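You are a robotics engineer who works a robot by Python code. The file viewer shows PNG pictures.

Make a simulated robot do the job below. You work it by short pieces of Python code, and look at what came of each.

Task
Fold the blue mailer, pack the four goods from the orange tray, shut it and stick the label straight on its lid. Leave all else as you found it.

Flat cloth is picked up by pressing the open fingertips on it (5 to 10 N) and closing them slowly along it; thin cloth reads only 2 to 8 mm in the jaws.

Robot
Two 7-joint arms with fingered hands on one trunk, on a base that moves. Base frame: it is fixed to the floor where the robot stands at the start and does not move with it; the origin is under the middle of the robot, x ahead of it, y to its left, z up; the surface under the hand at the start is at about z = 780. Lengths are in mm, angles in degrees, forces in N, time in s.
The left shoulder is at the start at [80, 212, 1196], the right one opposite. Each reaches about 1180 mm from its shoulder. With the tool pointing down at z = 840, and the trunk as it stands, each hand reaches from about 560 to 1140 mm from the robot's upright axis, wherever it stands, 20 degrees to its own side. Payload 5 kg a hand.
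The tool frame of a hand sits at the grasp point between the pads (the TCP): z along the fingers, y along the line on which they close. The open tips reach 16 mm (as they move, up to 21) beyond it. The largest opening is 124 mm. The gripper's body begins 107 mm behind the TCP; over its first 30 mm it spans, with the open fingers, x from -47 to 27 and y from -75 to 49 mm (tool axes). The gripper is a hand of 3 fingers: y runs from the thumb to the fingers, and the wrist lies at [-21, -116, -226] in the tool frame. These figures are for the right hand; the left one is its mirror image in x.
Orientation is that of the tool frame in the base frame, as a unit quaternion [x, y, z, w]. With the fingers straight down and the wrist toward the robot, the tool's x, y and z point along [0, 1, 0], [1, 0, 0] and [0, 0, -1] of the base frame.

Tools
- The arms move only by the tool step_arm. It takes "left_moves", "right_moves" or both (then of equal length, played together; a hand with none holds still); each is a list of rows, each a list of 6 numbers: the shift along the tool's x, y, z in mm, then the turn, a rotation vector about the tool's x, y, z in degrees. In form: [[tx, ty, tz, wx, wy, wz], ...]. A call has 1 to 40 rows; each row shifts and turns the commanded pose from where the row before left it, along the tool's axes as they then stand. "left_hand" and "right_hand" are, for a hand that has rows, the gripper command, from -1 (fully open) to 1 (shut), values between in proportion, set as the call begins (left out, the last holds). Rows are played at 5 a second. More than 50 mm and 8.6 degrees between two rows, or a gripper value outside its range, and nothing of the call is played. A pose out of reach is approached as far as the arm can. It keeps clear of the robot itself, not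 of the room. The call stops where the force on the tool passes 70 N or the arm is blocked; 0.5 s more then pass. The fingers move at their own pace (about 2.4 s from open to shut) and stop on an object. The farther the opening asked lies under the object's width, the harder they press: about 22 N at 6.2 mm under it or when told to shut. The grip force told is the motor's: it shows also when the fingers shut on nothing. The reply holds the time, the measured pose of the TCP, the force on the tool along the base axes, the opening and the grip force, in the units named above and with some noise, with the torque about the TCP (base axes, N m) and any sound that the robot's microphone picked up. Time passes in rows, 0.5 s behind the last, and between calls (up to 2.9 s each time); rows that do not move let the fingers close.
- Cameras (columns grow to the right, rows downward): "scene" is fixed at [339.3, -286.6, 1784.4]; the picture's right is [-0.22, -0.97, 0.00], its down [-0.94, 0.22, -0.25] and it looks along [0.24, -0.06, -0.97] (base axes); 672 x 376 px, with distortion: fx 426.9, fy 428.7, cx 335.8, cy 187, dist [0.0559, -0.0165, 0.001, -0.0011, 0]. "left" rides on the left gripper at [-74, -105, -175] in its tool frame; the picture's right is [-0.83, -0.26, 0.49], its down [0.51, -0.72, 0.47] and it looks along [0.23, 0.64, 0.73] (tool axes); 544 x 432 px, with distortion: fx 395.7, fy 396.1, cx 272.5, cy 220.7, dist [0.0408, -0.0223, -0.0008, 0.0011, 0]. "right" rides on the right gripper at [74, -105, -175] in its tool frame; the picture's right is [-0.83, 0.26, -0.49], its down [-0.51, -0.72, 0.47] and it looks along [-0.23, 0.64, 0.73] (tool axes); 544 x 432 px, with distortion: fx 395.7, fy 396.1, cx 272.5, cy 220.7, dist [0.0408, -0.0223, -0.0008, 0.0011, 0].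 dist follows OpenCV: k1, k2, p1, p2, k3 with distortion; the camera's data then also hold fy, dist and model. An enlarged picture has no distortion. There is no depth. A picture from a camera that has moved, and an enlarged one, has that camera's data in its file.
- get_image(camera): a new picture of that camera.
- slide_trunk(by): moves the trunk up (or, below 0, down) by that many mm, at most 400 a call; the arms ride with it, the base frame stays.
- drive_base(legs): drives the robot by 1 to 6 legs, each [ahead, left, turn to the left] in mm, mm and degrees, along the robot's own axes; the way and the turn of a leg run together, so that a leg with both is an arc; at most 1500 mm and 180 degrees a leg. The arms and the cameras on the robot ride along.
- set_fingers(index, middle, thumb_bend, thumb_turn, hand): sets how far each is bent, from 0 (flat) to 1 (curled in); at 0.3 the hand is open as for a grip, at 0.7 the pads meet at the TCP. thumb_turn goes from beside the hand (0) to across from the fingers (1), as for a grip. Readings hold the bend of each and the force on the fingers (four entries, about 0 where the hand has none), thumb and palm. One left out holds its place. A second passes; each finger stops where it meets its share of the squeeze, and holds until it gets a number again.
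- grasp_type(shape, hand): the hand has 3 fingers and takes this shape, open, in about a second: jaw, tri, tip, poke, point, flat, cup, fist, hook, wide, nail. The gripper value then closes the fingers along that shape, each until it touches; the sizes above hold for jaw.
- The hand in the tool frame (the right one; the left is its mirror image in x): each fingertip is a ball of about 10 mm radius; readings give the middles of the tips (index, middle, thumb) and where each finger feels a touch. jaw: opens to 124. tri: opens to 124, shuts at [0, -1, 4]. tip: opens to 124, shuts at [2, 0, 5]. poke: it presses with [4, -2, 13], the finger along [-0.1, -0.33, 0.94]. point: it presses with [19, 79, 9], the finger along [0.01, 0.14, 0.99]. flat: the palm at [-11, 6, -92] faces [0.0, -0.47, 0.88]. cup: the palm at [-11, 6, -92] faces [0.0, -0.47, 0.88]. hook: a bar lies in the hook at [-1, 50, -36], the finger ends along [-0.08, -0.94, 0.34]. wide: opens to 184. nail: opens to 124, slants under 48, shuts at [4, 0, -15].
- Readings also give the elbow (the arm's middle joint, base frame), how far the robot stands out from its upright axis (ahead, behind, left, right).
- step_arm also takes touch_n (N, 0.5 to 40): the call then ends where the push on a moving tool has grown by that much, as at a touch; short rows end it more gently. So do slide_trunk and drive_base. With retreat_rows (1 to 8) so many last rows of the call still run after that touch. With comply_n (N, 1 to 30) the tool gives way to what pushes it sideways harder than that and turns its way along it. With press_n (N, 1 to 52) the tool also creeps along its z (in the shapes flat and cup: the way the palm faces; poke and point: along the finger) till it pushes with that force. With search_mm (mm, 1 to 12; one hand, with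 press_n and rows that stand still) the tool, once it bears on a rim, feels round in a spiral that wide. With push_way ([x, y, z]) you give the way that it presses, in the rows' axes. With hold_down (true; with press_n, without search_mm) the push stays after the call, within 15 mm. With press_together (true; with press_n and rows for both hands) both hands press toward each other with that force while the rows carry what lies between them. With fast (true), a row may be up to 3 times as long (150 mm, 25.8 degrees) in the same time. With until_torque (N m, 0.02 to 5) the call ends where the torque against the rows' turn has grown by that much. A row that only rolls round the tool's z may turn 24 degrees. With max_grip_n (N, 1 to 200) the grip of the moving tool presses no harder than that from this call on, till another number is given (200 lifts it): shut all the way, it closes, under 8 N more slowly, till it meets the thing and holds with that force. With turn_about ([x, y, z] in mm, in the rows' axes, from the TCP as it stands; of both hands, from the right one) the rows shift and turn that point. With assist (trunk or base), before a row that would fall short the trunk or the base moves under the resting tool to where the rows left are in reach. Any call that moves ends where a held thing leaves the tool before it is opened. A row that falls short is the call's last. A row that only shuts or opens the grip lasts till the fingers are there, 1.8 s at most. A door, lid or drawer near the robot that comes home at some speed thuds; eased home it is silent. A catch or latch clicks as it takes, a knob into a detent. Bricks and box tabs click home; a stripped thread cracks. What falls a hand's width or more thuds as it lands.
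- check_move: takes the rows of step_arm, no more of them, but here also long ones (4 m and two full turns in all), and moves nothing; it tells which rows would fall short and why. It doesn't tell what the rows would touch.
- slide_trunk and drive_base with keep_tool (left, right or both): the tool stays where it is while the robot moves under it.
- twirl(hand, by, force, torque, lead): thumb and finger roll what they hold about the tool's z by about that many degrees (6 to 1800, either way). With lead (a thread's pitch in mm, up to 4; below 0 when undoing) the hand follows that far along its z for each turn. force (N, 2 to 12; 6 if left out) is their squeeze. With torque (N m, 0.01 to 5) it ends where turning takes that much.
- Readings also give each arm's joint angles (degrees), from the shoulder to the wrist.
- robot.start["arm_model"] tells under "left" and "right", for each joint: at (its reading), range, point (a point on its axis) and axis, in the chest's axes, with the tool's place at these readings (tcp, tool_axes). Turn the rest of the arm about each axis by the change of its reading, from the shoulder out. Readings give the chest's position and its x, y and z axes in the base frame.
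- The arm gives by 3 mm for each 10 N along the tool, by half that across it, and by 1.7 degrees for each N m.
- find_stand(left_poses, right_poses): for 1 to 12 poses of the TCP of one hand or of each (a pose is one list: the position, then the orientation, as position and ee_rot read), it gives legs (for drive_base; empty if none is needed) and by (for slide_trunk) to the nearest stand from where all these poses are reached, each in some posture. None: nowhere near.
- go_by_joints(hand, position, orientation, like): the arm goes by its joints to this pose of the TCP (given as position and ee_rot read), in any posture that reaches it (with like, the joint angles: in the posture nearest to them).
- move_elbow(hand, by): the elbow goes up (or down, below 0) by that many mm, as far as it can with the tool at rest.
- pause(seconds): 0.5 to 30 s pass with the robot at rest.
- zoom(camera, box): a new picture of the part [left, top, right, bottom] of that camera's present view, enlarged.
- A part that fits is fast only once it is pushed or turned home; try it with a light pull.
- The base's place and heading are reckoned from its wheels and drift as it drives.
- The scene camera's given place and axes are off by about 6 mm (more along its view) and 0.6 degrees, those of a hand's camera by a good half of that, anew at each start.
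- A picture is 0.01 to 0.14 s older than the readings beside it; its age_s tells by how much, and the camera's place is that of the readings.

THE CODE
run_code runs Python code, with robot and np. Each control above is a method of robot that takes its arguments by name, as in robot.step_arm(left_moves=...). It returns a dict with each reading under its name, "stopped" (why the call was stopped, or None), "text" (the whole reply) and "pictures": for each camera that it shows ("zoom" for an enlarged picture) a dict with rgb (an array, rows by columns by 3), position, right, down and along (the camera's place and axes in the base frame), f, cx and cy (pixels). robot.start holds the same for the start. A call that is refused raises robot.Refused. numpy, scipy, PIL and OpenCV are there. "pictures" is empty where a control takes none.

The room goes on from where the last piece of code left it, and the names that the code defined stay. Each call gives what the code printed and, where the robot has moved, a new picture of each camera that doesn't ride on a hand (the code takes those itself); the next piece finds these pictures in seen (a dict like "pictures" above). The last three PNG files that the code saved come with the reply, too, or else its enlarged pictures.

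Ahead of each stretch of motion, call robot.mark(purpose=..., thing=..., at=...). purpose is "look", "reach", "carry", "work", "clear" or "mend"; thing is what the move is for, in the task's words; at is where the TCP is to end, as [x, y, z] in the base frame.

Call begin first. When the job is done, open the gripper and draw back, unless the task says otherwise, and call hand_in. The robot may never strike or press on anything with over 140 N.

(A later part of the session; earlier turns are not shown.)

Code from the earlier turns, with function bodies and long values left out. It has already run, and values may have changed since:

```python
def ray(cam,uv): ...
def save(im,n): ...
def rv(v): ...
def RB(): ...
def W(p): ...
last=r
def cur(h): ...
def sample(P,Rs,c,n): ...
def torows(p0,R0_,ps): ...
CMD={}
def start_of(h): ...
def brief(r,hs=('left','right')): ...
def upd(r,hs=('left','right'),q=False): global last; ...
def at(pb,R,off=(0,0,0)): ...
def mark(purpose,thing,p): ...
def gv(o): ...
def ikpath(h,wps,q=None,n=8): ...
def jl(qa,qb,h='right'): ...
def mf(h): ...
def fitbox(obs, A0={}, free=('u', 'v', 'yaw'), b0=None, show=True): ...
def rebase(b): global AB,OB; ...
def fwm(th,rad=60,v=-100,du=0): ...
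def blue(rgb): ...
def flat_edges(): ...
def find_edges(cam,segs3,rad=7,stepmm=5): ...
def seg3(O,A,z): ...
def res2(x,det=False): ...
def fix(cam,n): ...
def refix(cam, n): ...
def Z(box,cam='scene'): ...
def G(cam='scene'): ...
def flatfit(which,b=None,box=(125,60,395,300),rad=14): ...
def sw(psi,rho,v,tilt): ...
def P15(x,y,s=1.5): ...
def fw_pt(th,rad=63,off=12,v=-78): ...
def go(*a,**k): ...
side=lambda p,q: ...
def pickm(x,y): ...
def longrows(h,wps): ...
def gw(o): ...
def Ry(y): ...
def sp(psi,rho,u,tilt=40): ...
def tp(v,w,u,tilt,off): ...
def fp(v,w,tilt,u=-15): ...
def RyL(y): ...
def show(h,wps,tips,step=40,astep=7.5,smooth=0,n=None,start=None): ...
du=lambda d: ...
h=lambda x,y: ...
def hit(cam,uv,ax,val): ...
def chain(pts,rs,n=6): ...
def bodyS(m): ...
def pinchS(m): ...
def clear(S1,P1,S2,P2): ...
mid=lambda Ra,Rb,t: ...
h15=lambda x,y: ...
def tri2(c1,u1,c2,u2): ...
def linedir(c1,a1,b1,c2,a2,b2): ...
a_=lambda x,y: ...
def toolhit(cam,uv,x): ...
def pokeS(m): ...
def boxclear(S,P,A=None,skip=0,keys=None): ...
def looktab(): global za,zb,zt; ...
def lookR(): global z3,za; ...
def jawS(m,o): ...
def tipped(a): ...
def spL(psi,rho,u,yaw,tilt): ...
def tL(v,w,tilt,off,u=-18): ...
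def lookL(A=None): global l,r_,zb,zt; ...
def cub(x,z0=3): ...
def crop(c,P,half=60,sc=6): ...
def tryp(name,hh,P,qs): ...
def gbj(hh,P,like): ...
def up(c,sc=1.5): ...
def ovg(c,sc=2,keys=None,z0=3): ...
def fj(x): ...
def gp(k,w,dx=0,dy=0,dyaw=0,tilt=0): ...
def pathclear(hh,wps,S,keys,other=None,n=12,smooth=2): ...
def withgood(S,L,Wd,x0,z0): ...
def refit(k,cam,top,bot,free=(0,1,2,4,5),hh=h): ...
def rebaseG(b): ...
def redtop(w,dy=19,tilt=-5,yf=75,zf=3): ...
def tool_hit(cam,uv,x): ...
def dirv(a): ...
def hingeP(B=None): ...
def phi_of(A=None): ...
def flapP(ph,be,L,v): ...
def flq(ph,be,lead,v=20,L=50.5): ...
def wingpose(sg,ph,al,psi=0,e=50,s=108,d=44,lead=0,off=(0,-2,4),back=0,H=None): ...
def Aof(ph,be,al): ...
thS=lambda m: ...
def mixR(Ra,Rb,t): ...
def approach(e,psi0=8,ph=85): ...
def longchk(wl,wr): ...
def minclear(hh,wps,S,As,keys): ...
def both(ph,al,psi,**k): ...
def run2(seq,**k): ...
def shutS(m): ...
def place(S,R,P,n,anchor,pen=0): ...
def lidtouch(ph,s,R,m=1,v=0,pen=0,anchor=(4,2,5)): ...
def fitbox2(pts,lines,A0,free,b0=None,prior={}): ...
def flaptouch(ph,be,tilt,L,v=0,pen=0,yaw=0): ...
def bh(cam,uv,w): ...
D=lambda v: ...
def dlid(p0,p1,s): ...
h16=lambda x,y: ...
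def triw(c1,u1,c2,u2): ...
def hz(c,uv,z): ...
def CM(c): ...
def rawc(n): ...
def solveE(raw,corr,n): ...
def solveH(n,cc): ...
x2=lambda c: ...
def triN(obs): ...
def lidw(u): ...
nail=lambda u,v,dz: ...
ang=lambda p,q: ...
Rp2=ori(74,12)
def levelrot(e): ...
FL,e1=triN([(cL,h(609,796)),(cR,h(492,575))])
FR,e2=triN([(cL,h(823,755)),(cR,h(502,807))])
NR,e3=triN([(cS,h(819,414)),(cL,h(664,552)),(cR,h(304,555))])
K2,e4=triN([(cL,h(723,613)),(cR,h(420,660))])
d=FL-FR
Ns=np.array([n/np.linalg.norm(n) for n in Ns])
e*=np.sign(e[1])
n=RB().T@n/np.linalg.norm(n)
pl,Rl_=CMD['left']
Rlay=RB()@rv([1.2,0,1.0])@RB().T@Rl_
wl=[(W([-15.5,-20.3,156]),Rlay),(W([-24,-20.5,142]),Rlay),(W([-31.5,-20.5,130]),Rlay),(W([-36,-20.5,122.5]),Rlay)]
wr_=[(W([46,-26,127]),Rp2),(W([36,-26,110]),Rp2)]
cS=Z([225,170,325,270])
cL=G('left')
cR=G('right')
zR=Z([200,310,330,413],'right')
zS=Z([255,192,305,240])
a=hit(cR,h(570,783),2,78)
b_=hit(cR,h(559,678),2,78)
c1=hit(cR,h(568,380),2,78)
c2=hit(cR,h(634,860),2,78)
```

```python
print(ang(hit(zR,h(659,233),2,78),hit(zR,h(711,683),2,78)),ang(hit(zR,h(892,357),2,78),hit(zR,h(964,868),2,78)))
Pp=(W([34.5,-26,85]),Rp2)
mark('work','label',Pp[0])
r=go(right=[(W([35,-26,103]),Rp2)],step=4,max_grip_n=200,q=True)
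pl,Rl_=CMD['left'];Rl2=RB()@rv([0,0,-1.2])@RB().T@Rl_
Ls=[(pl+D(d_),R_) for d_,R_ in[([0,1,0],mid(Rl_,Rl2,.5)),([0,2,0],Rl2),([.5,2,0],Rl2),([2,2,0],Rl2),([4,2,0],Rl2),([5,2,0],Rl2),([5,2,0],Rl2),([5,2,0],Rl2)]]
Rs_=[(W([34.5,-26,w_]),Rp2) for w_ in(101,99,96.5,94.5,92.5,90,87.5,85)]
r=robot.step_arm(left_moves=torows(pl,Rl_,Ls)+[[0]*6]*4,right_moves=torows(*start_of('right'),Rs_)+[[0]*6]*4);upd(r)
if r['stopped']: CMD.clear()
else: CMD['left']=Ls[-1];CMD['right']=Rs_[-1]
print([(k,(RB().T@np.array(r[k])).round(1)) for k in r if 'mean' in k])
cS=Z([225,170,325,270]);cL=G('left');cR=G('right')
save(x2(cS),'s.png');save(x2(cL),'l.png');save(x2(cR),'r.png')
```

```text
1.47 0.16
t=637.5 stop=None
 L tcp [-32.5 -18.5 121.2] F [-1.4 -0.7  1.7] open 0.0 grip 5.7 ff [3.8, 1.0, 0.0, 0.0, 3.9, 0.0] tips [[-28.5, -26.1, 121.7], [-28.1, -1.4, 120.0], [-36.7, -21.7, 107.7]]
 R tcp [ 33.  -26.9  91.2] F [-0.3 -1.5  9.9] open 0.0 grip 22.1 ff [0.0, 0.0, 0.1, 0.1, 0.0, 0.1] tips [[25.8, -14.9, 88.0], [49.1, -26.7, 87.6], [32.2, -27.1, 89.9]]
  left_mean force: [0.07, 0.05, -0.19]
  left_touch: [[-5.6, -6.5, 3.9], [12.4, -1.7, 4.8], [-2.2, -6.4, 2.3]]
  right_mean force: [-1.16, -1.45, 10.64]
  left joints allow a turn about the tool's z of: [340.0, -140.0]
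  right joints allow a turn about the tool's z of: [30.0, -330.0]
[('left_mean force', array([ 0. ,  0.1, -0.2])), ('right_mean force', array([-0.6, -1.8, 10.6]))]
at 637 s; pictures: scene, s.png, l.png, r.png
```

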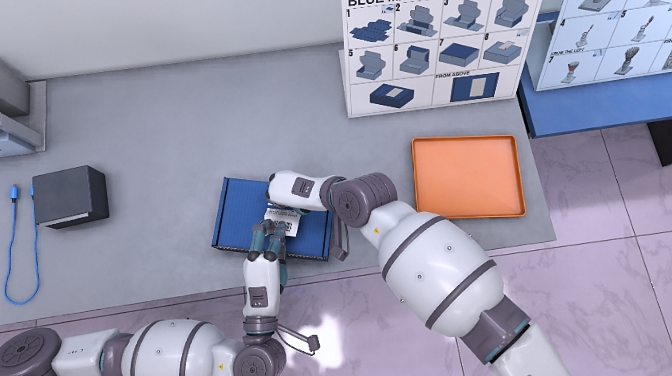

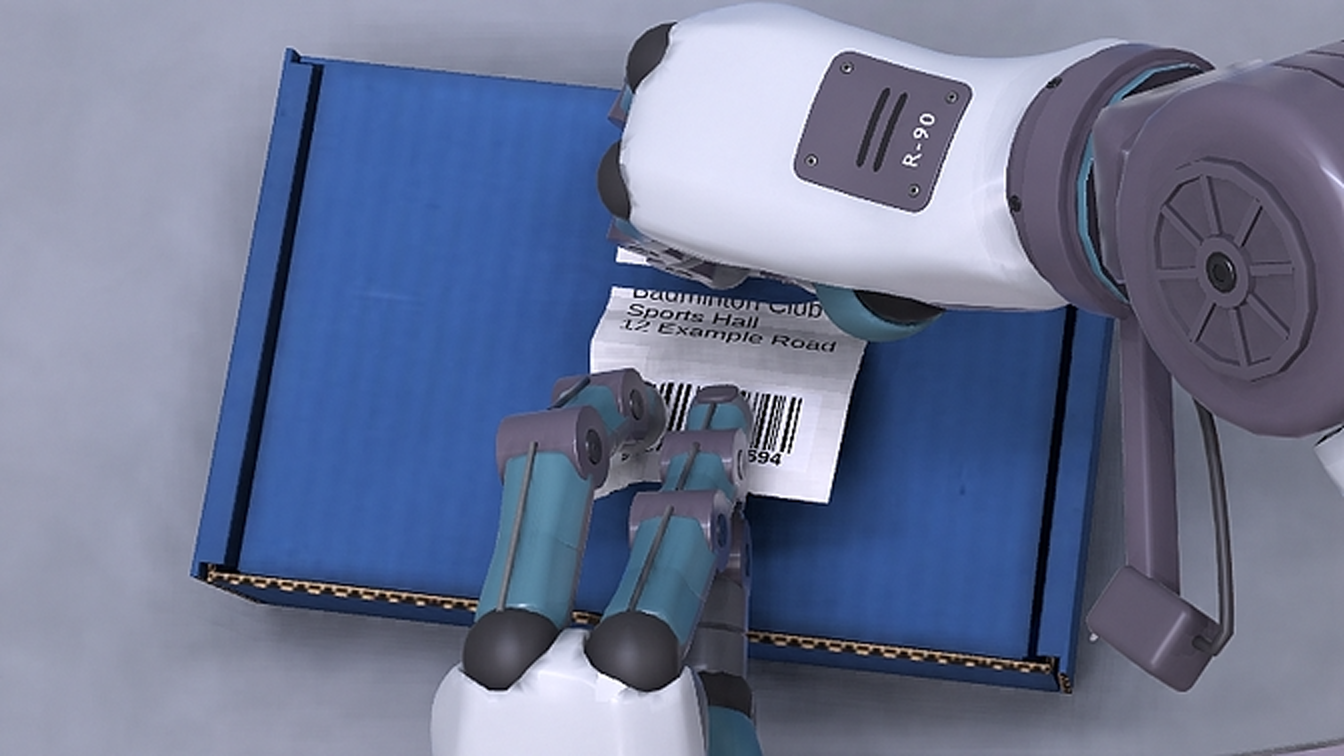

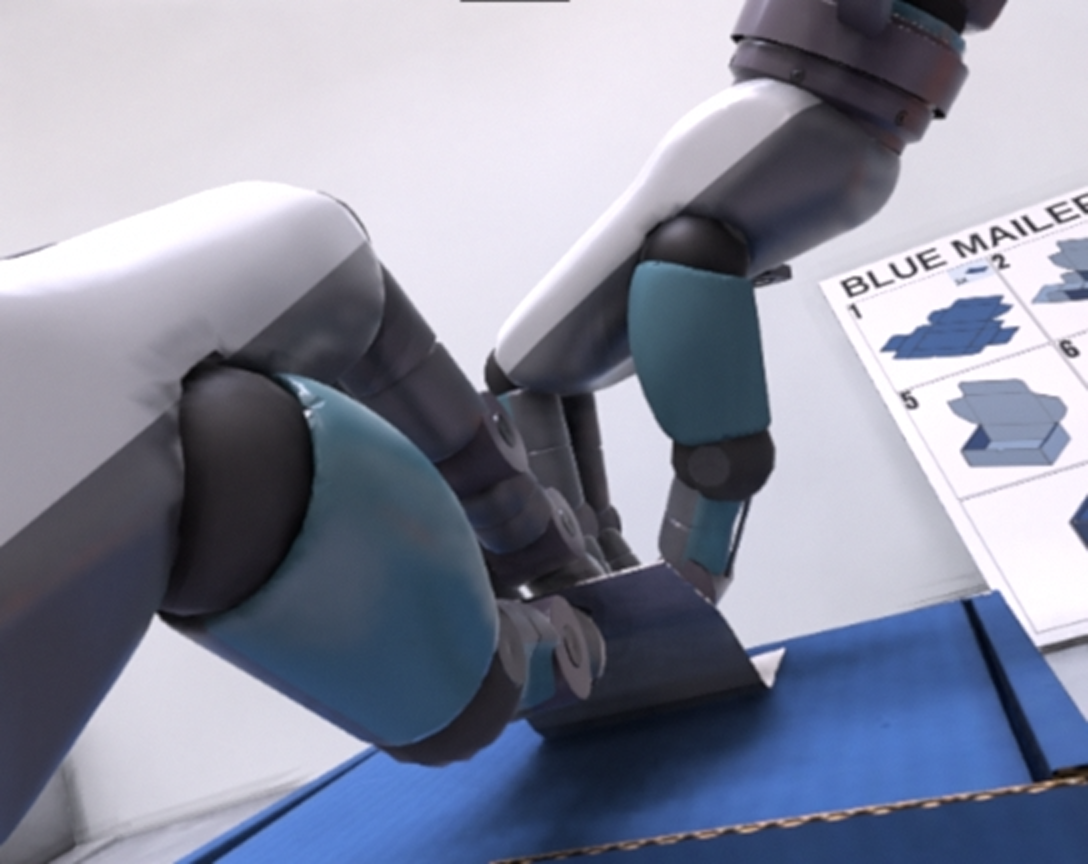

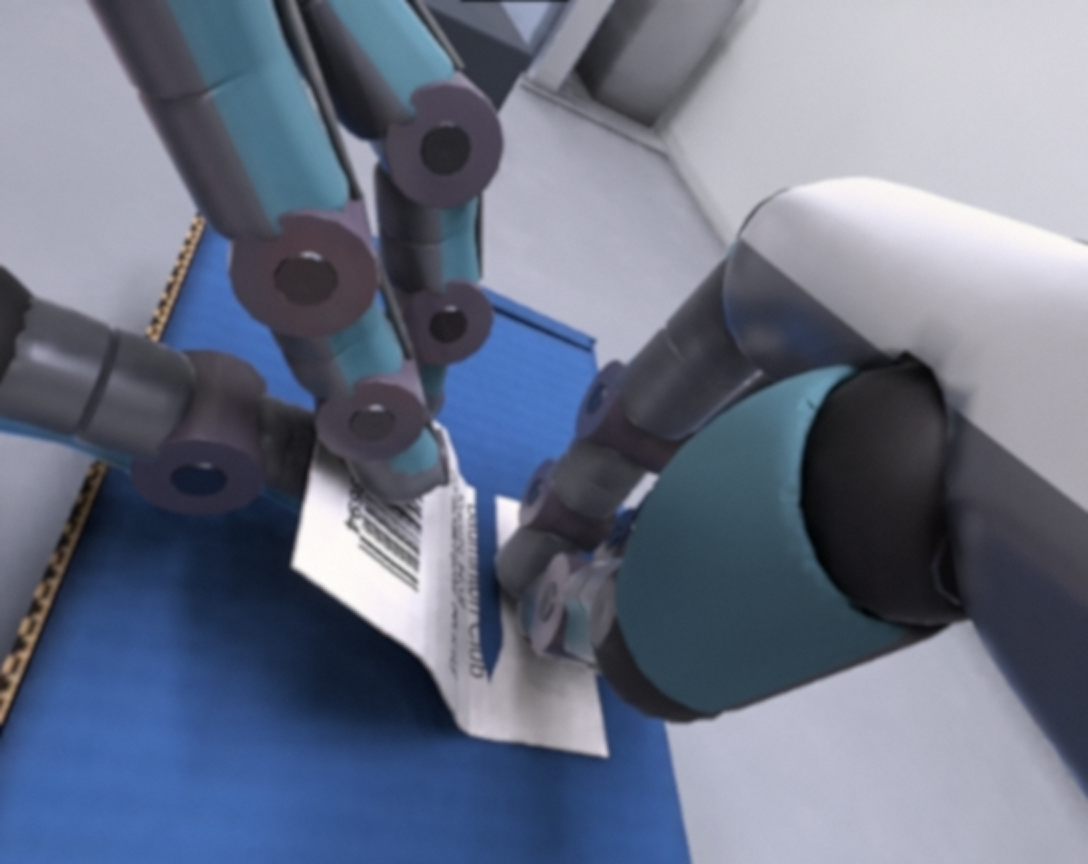

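```python
print(triN([(cL,h(783,649)),(cR,h(608,757))]),hit(cR,h(608,757),2,78),hit(cR,h(598,675),2,78))
pl,Rl_=CMD['left']
mark('clear','label',pl+D([-14,0,0]))
r=go(left=[(pl,Rl_)],still=3,left_hand=0.8)
print([(k,(RB().T@np.array(r[k])).round(1)) for k in r if 'mean' in k])
r=go(left=[(pl+D([-12,0,0]),Rl_)],step=2,touch_n=4,still=2)
print(brief(r,('right',)))
cS=Z([225,170,325,270]);cL=G('left');cR=G('right')
save(x2(cS),'s.png');save(x2(cL),'l.png');save(x2(cR),'r.png')
```

```text
(array([ 57.96, -57.25,  74.85]), [1.8, 1.8]) [ 55.1 -60.8  78. ] [ 55.3 -38.3  78. ]
t=639.6 stop=None
 L tcp [-32.2 -18.3 120.9] F [-0.2  1.1 -0.4] open 24.0 grip 0.0 ff [0.0, 0.0, 0.1, 0.0, 0.3, 0.1] tips [[-18.5, -22.7, 136.5], [-20.1, 1.2, 131.2], [-41.5, -24.2, 96.8]]
  left_mean force: [-0.07, 0.72, 0.31]
  left_touch: [None, None, [-3.2, -16.4, 0.7]]
  right_mean force: [-0.88, -1.44, 10.47]
  left joints allow a turn about the tool's z of: [340.0, -140.0]
[('left_mean force', array([-0.3,  0.7,  0.3])), ('right_mean force', array([-0.4, -1.6, 10.5]))]
t=641.3 stop=stopped in row 5 (left hand): the force on the tool changed by as much as was asked; the commanded pose now lies on the row's line, as far along as the tool got
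 L tcp [-37.3 -18.7 120.6] F [-0.2  0.3  1.3] open 24.7 grip 0.1 ff [0.1, 0.0, 0.0, 0.0, 0.8, 0.0] tips [[-23.6, -23.1, 136.2], [-25.1, 0.8, 130.9], [-46.8, -25.0, 98.2]]
  left_touch: [None, None, [-1.7, -15.1, 4.3]]
  left joints allow a turn about the tool's z of: [340.0, -140.0]
  stopped in row 5 (left hand): the force on the tool changed by as much as was asked; the commanded pose now lies on the row's line, as far along as the tool got
t=641.3 stop=stopped in row 5 (left hand): the force on the tool changed by as much as was asked; the commanded pose now lies on the row's line, as far along as the tool got
 R tcp [ 33.1 -26.1  91.9] F [-0.6  0.1  2.1] open 0.0 grip 21.5 ff [0.0, 0.0, 0.0, 0.0, 0.0, 0.1] tips [[25.8, -14.1, 88.6], [49.2, -26.9, 88.9], [32.3, -26.4, 90.5]]
  left_touch: [None, None, [-1.7, -15.1, 4.3]]
  left joints allow a turn about the tool's z of: [340.0, -140.0]
  stopped in row 5 (left hand): the force on the tool changed by as much as was asked; the commanded pose now lies on the row's line, as far along as the tool got
at 642 s; pictures: scene, s.png, l.png, r.png
```

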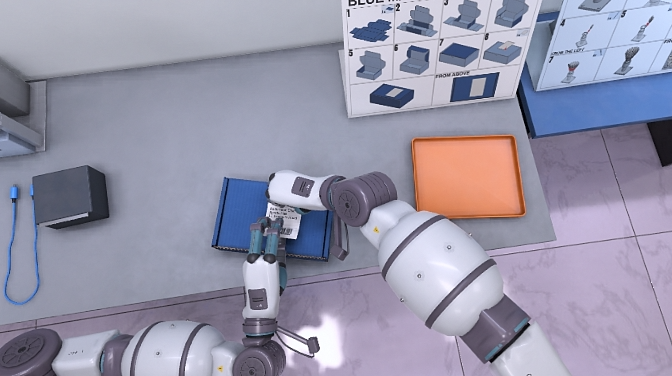

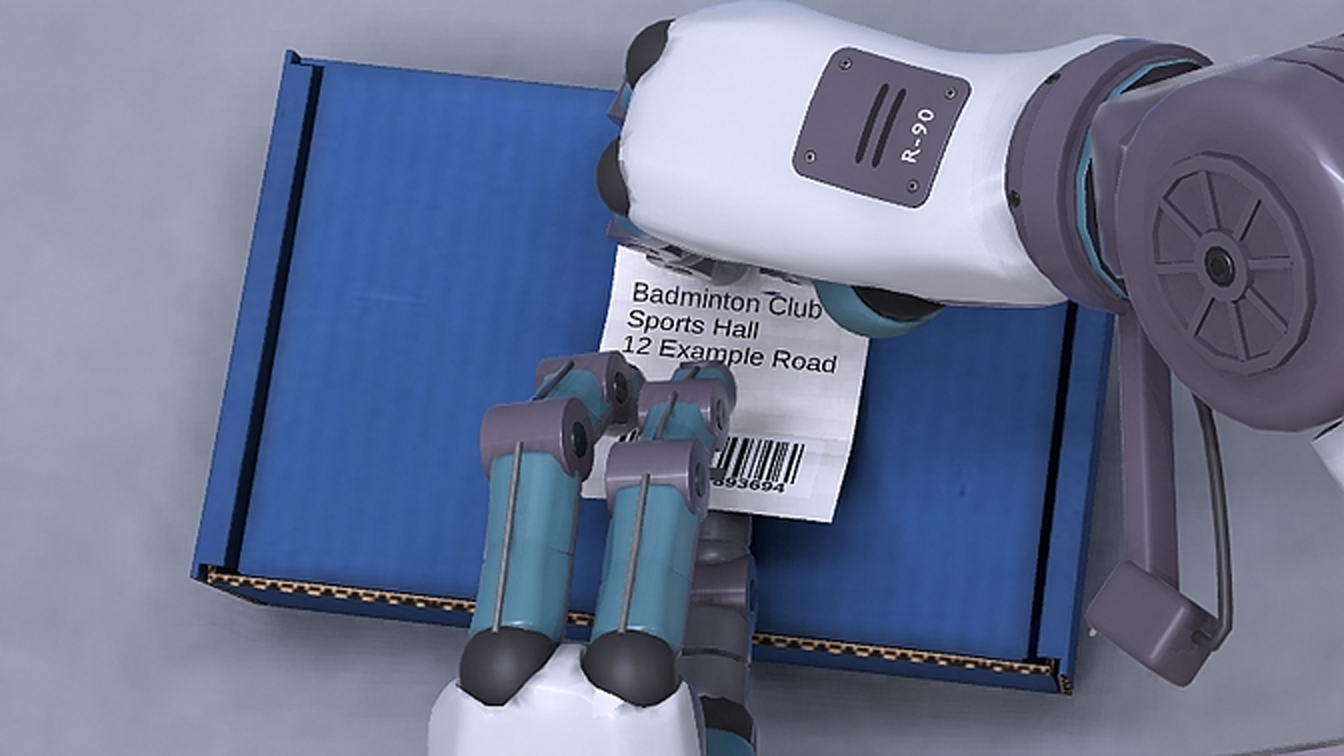

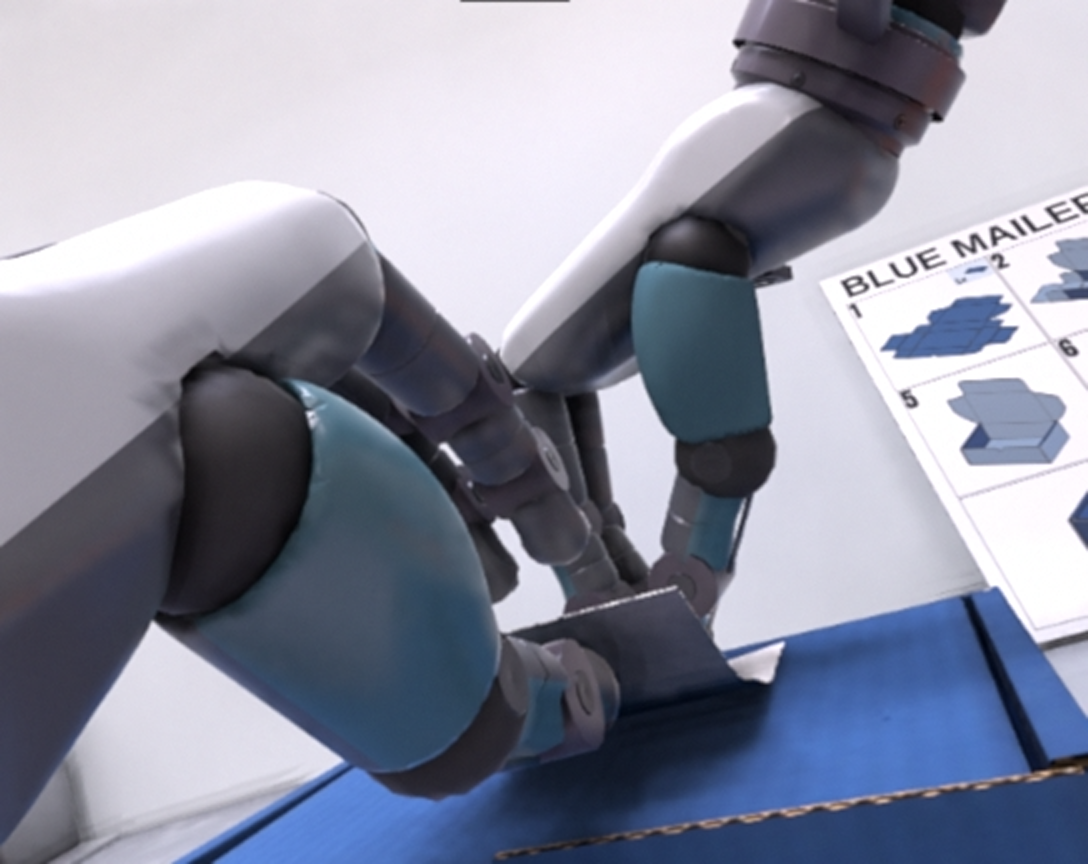

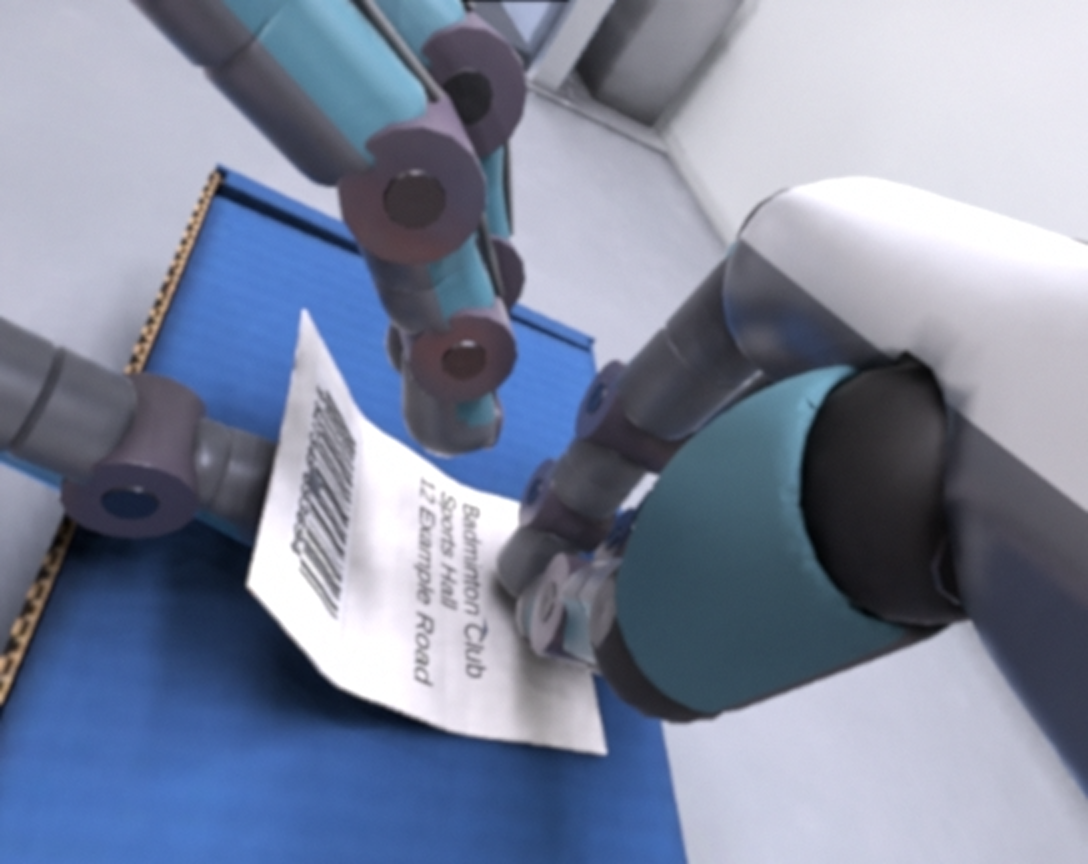

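```python
print('NR',triN([(cS,h(832,522)),(cL,h(677,587)),(cR,h(246,585))]));print('K2',triN([(cL,h(740,680)),(cR,h(338,688))]),triN([(cS,h(854,440)),(cR,h(338,688))]));print('FR',triN([(cL,h(783,643)),(cR,h(606,754))]));print('NL',triN([(cS,h(582,495)),(cR,h(304,309))]))
print('joint',triN([(cL,h(588,706)),(cR,h(128,503))]))
print(last['left_fingertips'],last['left_ft_torque'])
zL=Z([225,265,405,408],'left');zR=Z([10,140,320,386],'right');zS=Z([255,200,305,250])
save(x2(zL),'l.png');save(x2(zR),'r.png');save(x2(zS),'s.png')
```

```text
NR (array([-47.4 , -58.1 , 114.06]), [0.7, 1.8, 2.1])
K2 (array([-17.77, -57.54,  83.94]), [2.0, 2.0]) (array([-18.82, -58.24,  82.24]), [1.7, 1.7])
FR (array([ 58.94, -56.45,  75.59]), [2.2, 2.2])
NL (array([-48.73,   9.69, 120.9 ]), [0.5, 0.5])
joint (array([-68.24, -36.15,  97.16]), [1.1, 1.1])
[[-9.0, 18.7, 4.1], [15.5, 19.1, 5.6], [-0.5, -25.0, 2.8]] [-0.01, 0.01, 0.01]
at 642 s; pictures: l.png, r.png, s.png
```

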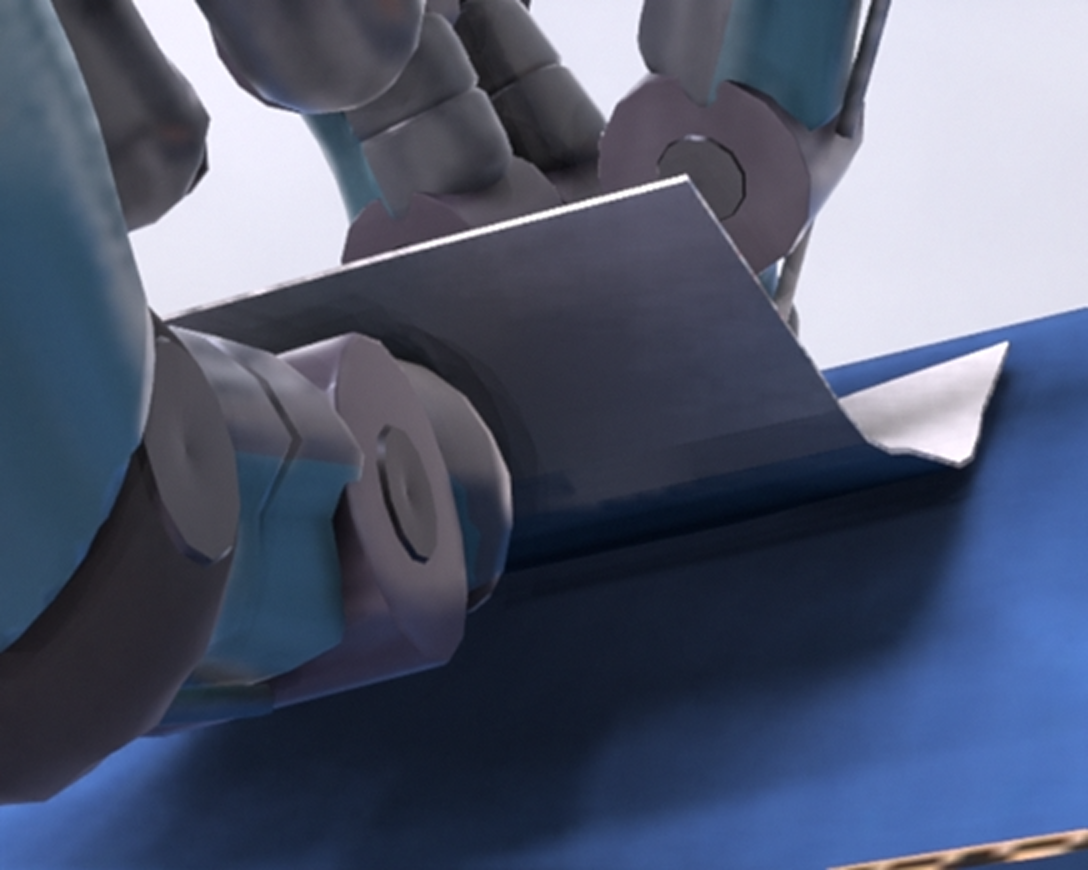

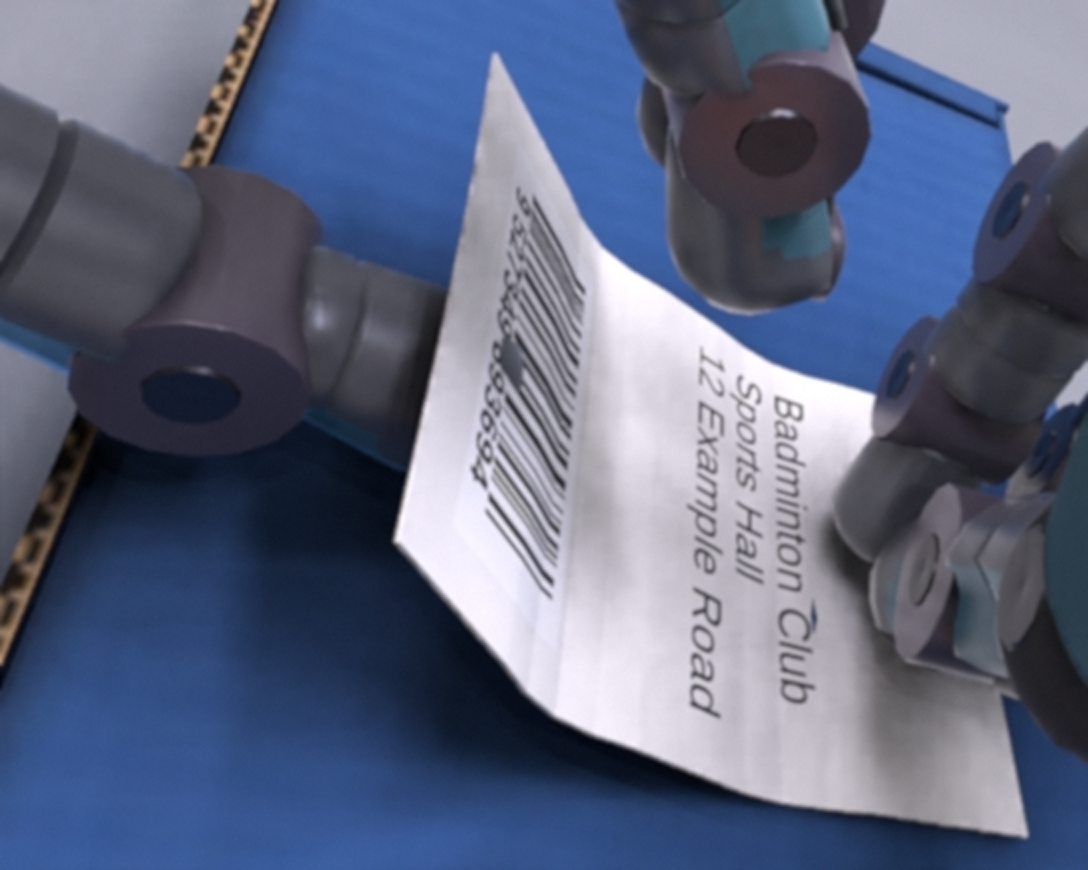

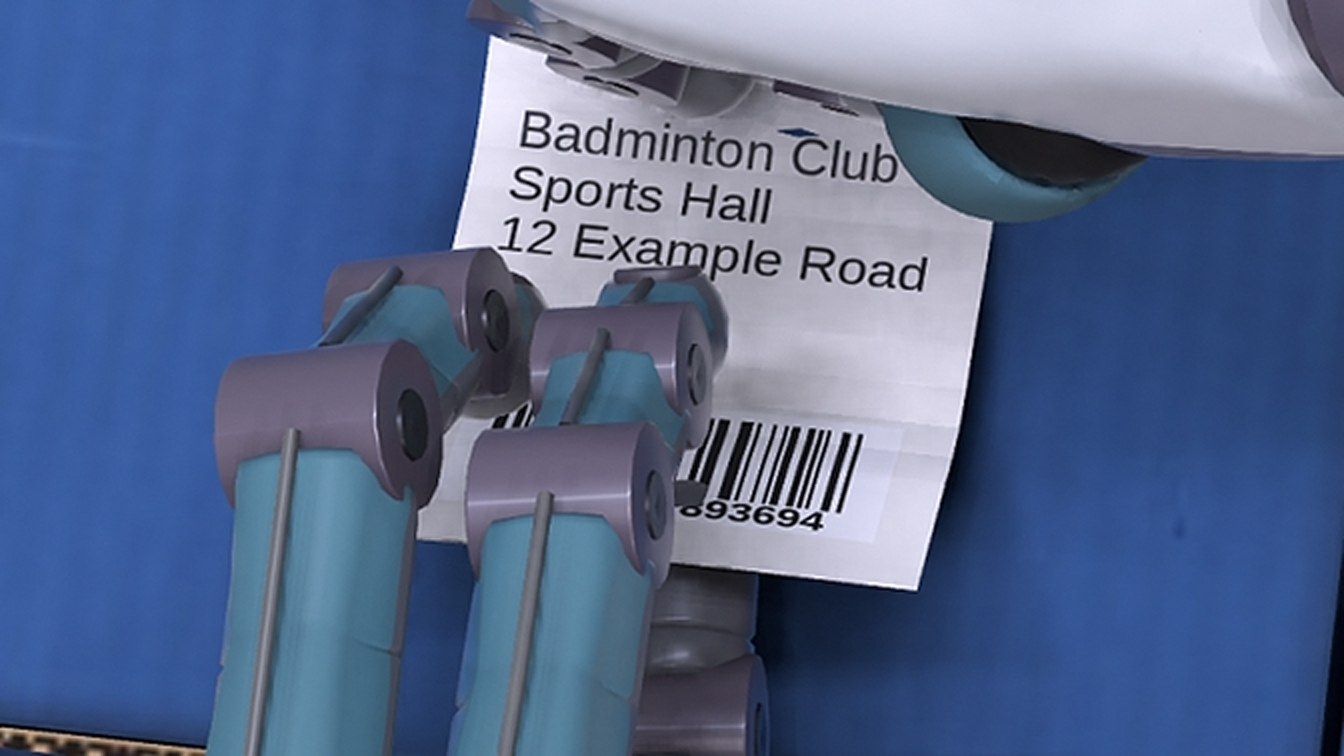

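```python
CMD.clear()
pr,Rr=cur('right');pl,Rl_=cur('left')
mark('work','label',W([33.5,-26,84]))
r=go(right=[(W([33.5,-26,84]),Rp2)],step=4,still=2,q=True);print([(k,(RB().T@np.array(r[k])).round(1)) for k in r if 'mean' in k])
mark('clear','label',pl+D([-7,0,-1]))
r=go(left=[(pl+D([-7,0,-1]),Rl_)],step=1.8,still=3);print(brief(r,('right',)))
print([(k,(RB().T@np.array(r[k])).round(1)) for k in r if 'mean' in k],r['left_ft_torque'],r['left_fingertips'])
cS=Z([225,170,325,270]);zL=Z([225,265,405,408],'left');zR=Z([10,140,320,386],'right')
save(x2(cS),'s.png');save(x2(zL),'l.png');save(x2(zR),'r.png')
```

```text
!! right off by [-0.7 -0.6  7.4], 0.4 deg
[('left_mean force', array([ 0.1,  0.6, -0.2])), ('right_mean force', array([-0.9, -1.9, 14.6]))]
t=644.4 stop=None
 L tcp [-43.7 -18.5 120.2] F [ 3.   0.3 -1.8] open 23.7 grip 0.0 ff [0.1, 0.0, 0.0, 0.1, 0.5, 0.0] tips [[-30.1, -22.9, 135.8], [-31.6, 1.0, 130.6], [-52.7, -24.2, 96.3]]
  left_mean force: [5.01, -1.03, -2.13]
  left_touch: [None, None, [-1.9, -16.2, 3.4]]
  right_mean force: [-2.36, -1.28, 15.09]
  left joints allow a turn about the tool's z of: [340.0, -140.0]
t=644.4 stop=None
 R tcp [ 32.9 -26.7  91.4] F [-0.5 -2.2 15.1] open 0.0 grip 21.5 ff [0.1, 0.0, 0.0, 0.0, 0.0, 0.0] tips [[25.7, -14.7, 88.1], [48.3, -27.3, 87.8], [33.4, -26.0, 90.4]]
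  left_mean force: [5.01, -1.03, -2.13]
  left_touch: [None, None, [-1.9, -16.2, 3.4]]
  right_mean force: [-2.36, -1.28, 15.09]
  left joints allow a turn about the tool's z of: [340.0, -140.0]
[('left_mean force', array([ 5.1,  0.7, -2.1])), ('right_mean force', array([-1.8, -2. , 15.1]))] [0.0, -0.05, 0.01] [[-9.0, 18.7, 4.1], [15.5, 19.1, 5.6], [0.3, -25.9, 4.0]]
at 644 s; pictures: scene, s.png, l.png, r.png
```

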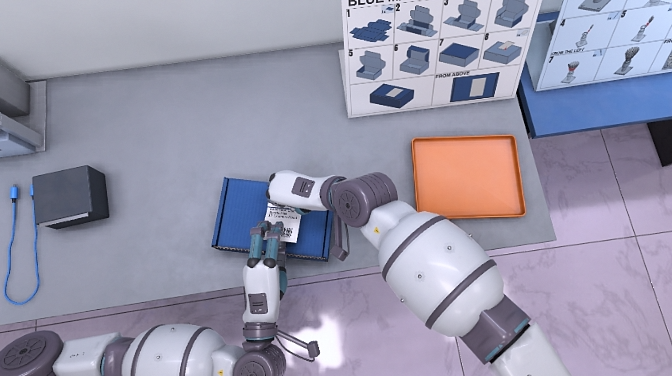

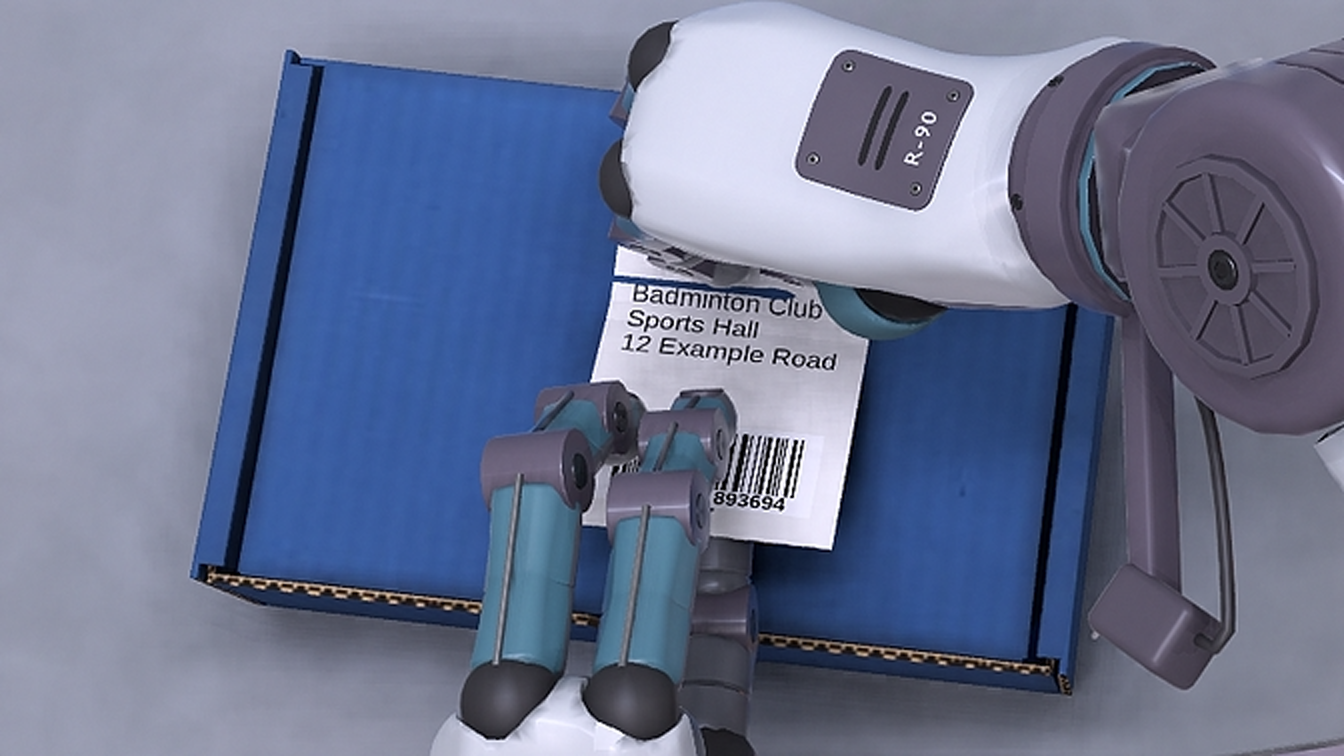

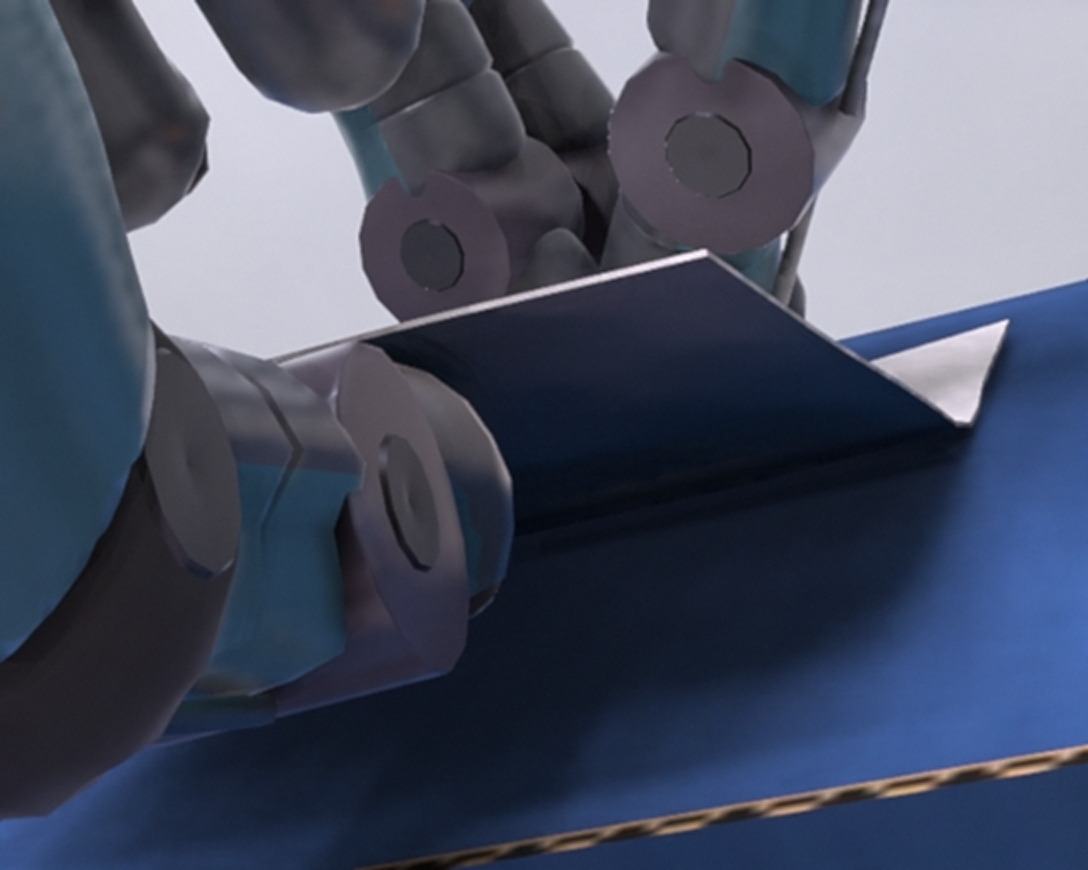

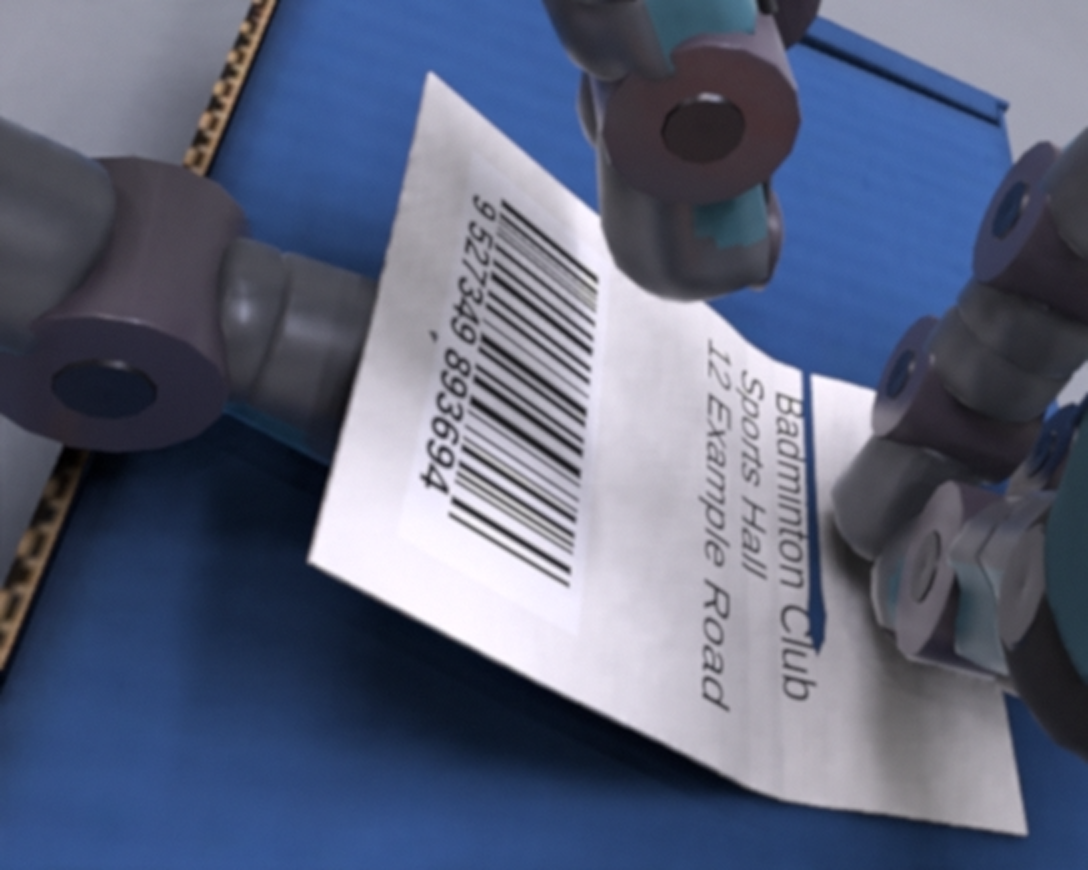

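```python
pl,Rl_=start_of('left')
mark('clear','label',pl+D([-14,0,0]))
r=go(left=[(pl+D([-14,0,0]),Rl_)],step=1.6,still=2);print(brief(r,('right',)))
print([(k,(RB().T@np.array(r[k])).round(1)) for k in r if 'mean' in k],r['left_ft_torque'],r['left_fingertips'])
cS=Z([225,170,325,270]);zL=Z([225,265,405,408],'left');zR=Z([10,140,320,386],'right')
save(x2(cS),'s.png');save(x2(zL),'l.png');save(x2(zR),'r.png')
```

```text
!! left off by [-1.8  0.5  1.4], 0.2 deg
t=646.7 stop=None
 L tcp [-60.1 -18.2 121. ] F [-0.4  0.8  0.4] open 19.5 grip 0.0 ff [0.0, 0.1, 0.1, 0.0, 0.0, 0.0] tips [[-46.5, -22.5, 136.6], [-47.9, 1.4, 131.3], [-66.3, -23.4, 101.7]]
  left_mean force: [-0.31, 0.39, -0.09]
  right_mean force: [-1.33, -1.19, 13.72]
  left joints allow a turn about the tool's z of: [340.0, -130.0]
t=646.7 stop=None
 R tcp [ 34.  -26.   90.8] F [-1.4 -1.5 14.1] open 0.0 grip 22.3 ff [0.0, 0.0, 0.1, 0.0, 0.0, 0.0] tips [[26.8, -14.0, 87.5], [48.9, -26.0, 87.7], [34.5, -25.3, 89.8]]
  left_mean force: [-0.31, 0.39, -0.09]
  right_mean force: [-1.33, -1.19, 13.72]
  left joints allow a turn about the tool's z of: [340.0, -130.0]
[('left_mean force', array([-0.4,  0.3, -0.1])), ('right_mean force', array([-0.9, -1.6, 13.7]))] [0.03, -0.01, 0.01] [[-9.0, 18.7, 4.1], [15.5, 19.1, 5.6], [-0.4, -20.5, 4.2]]
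at 647 s; pictures: scene, s.png, l.png, r.png
```

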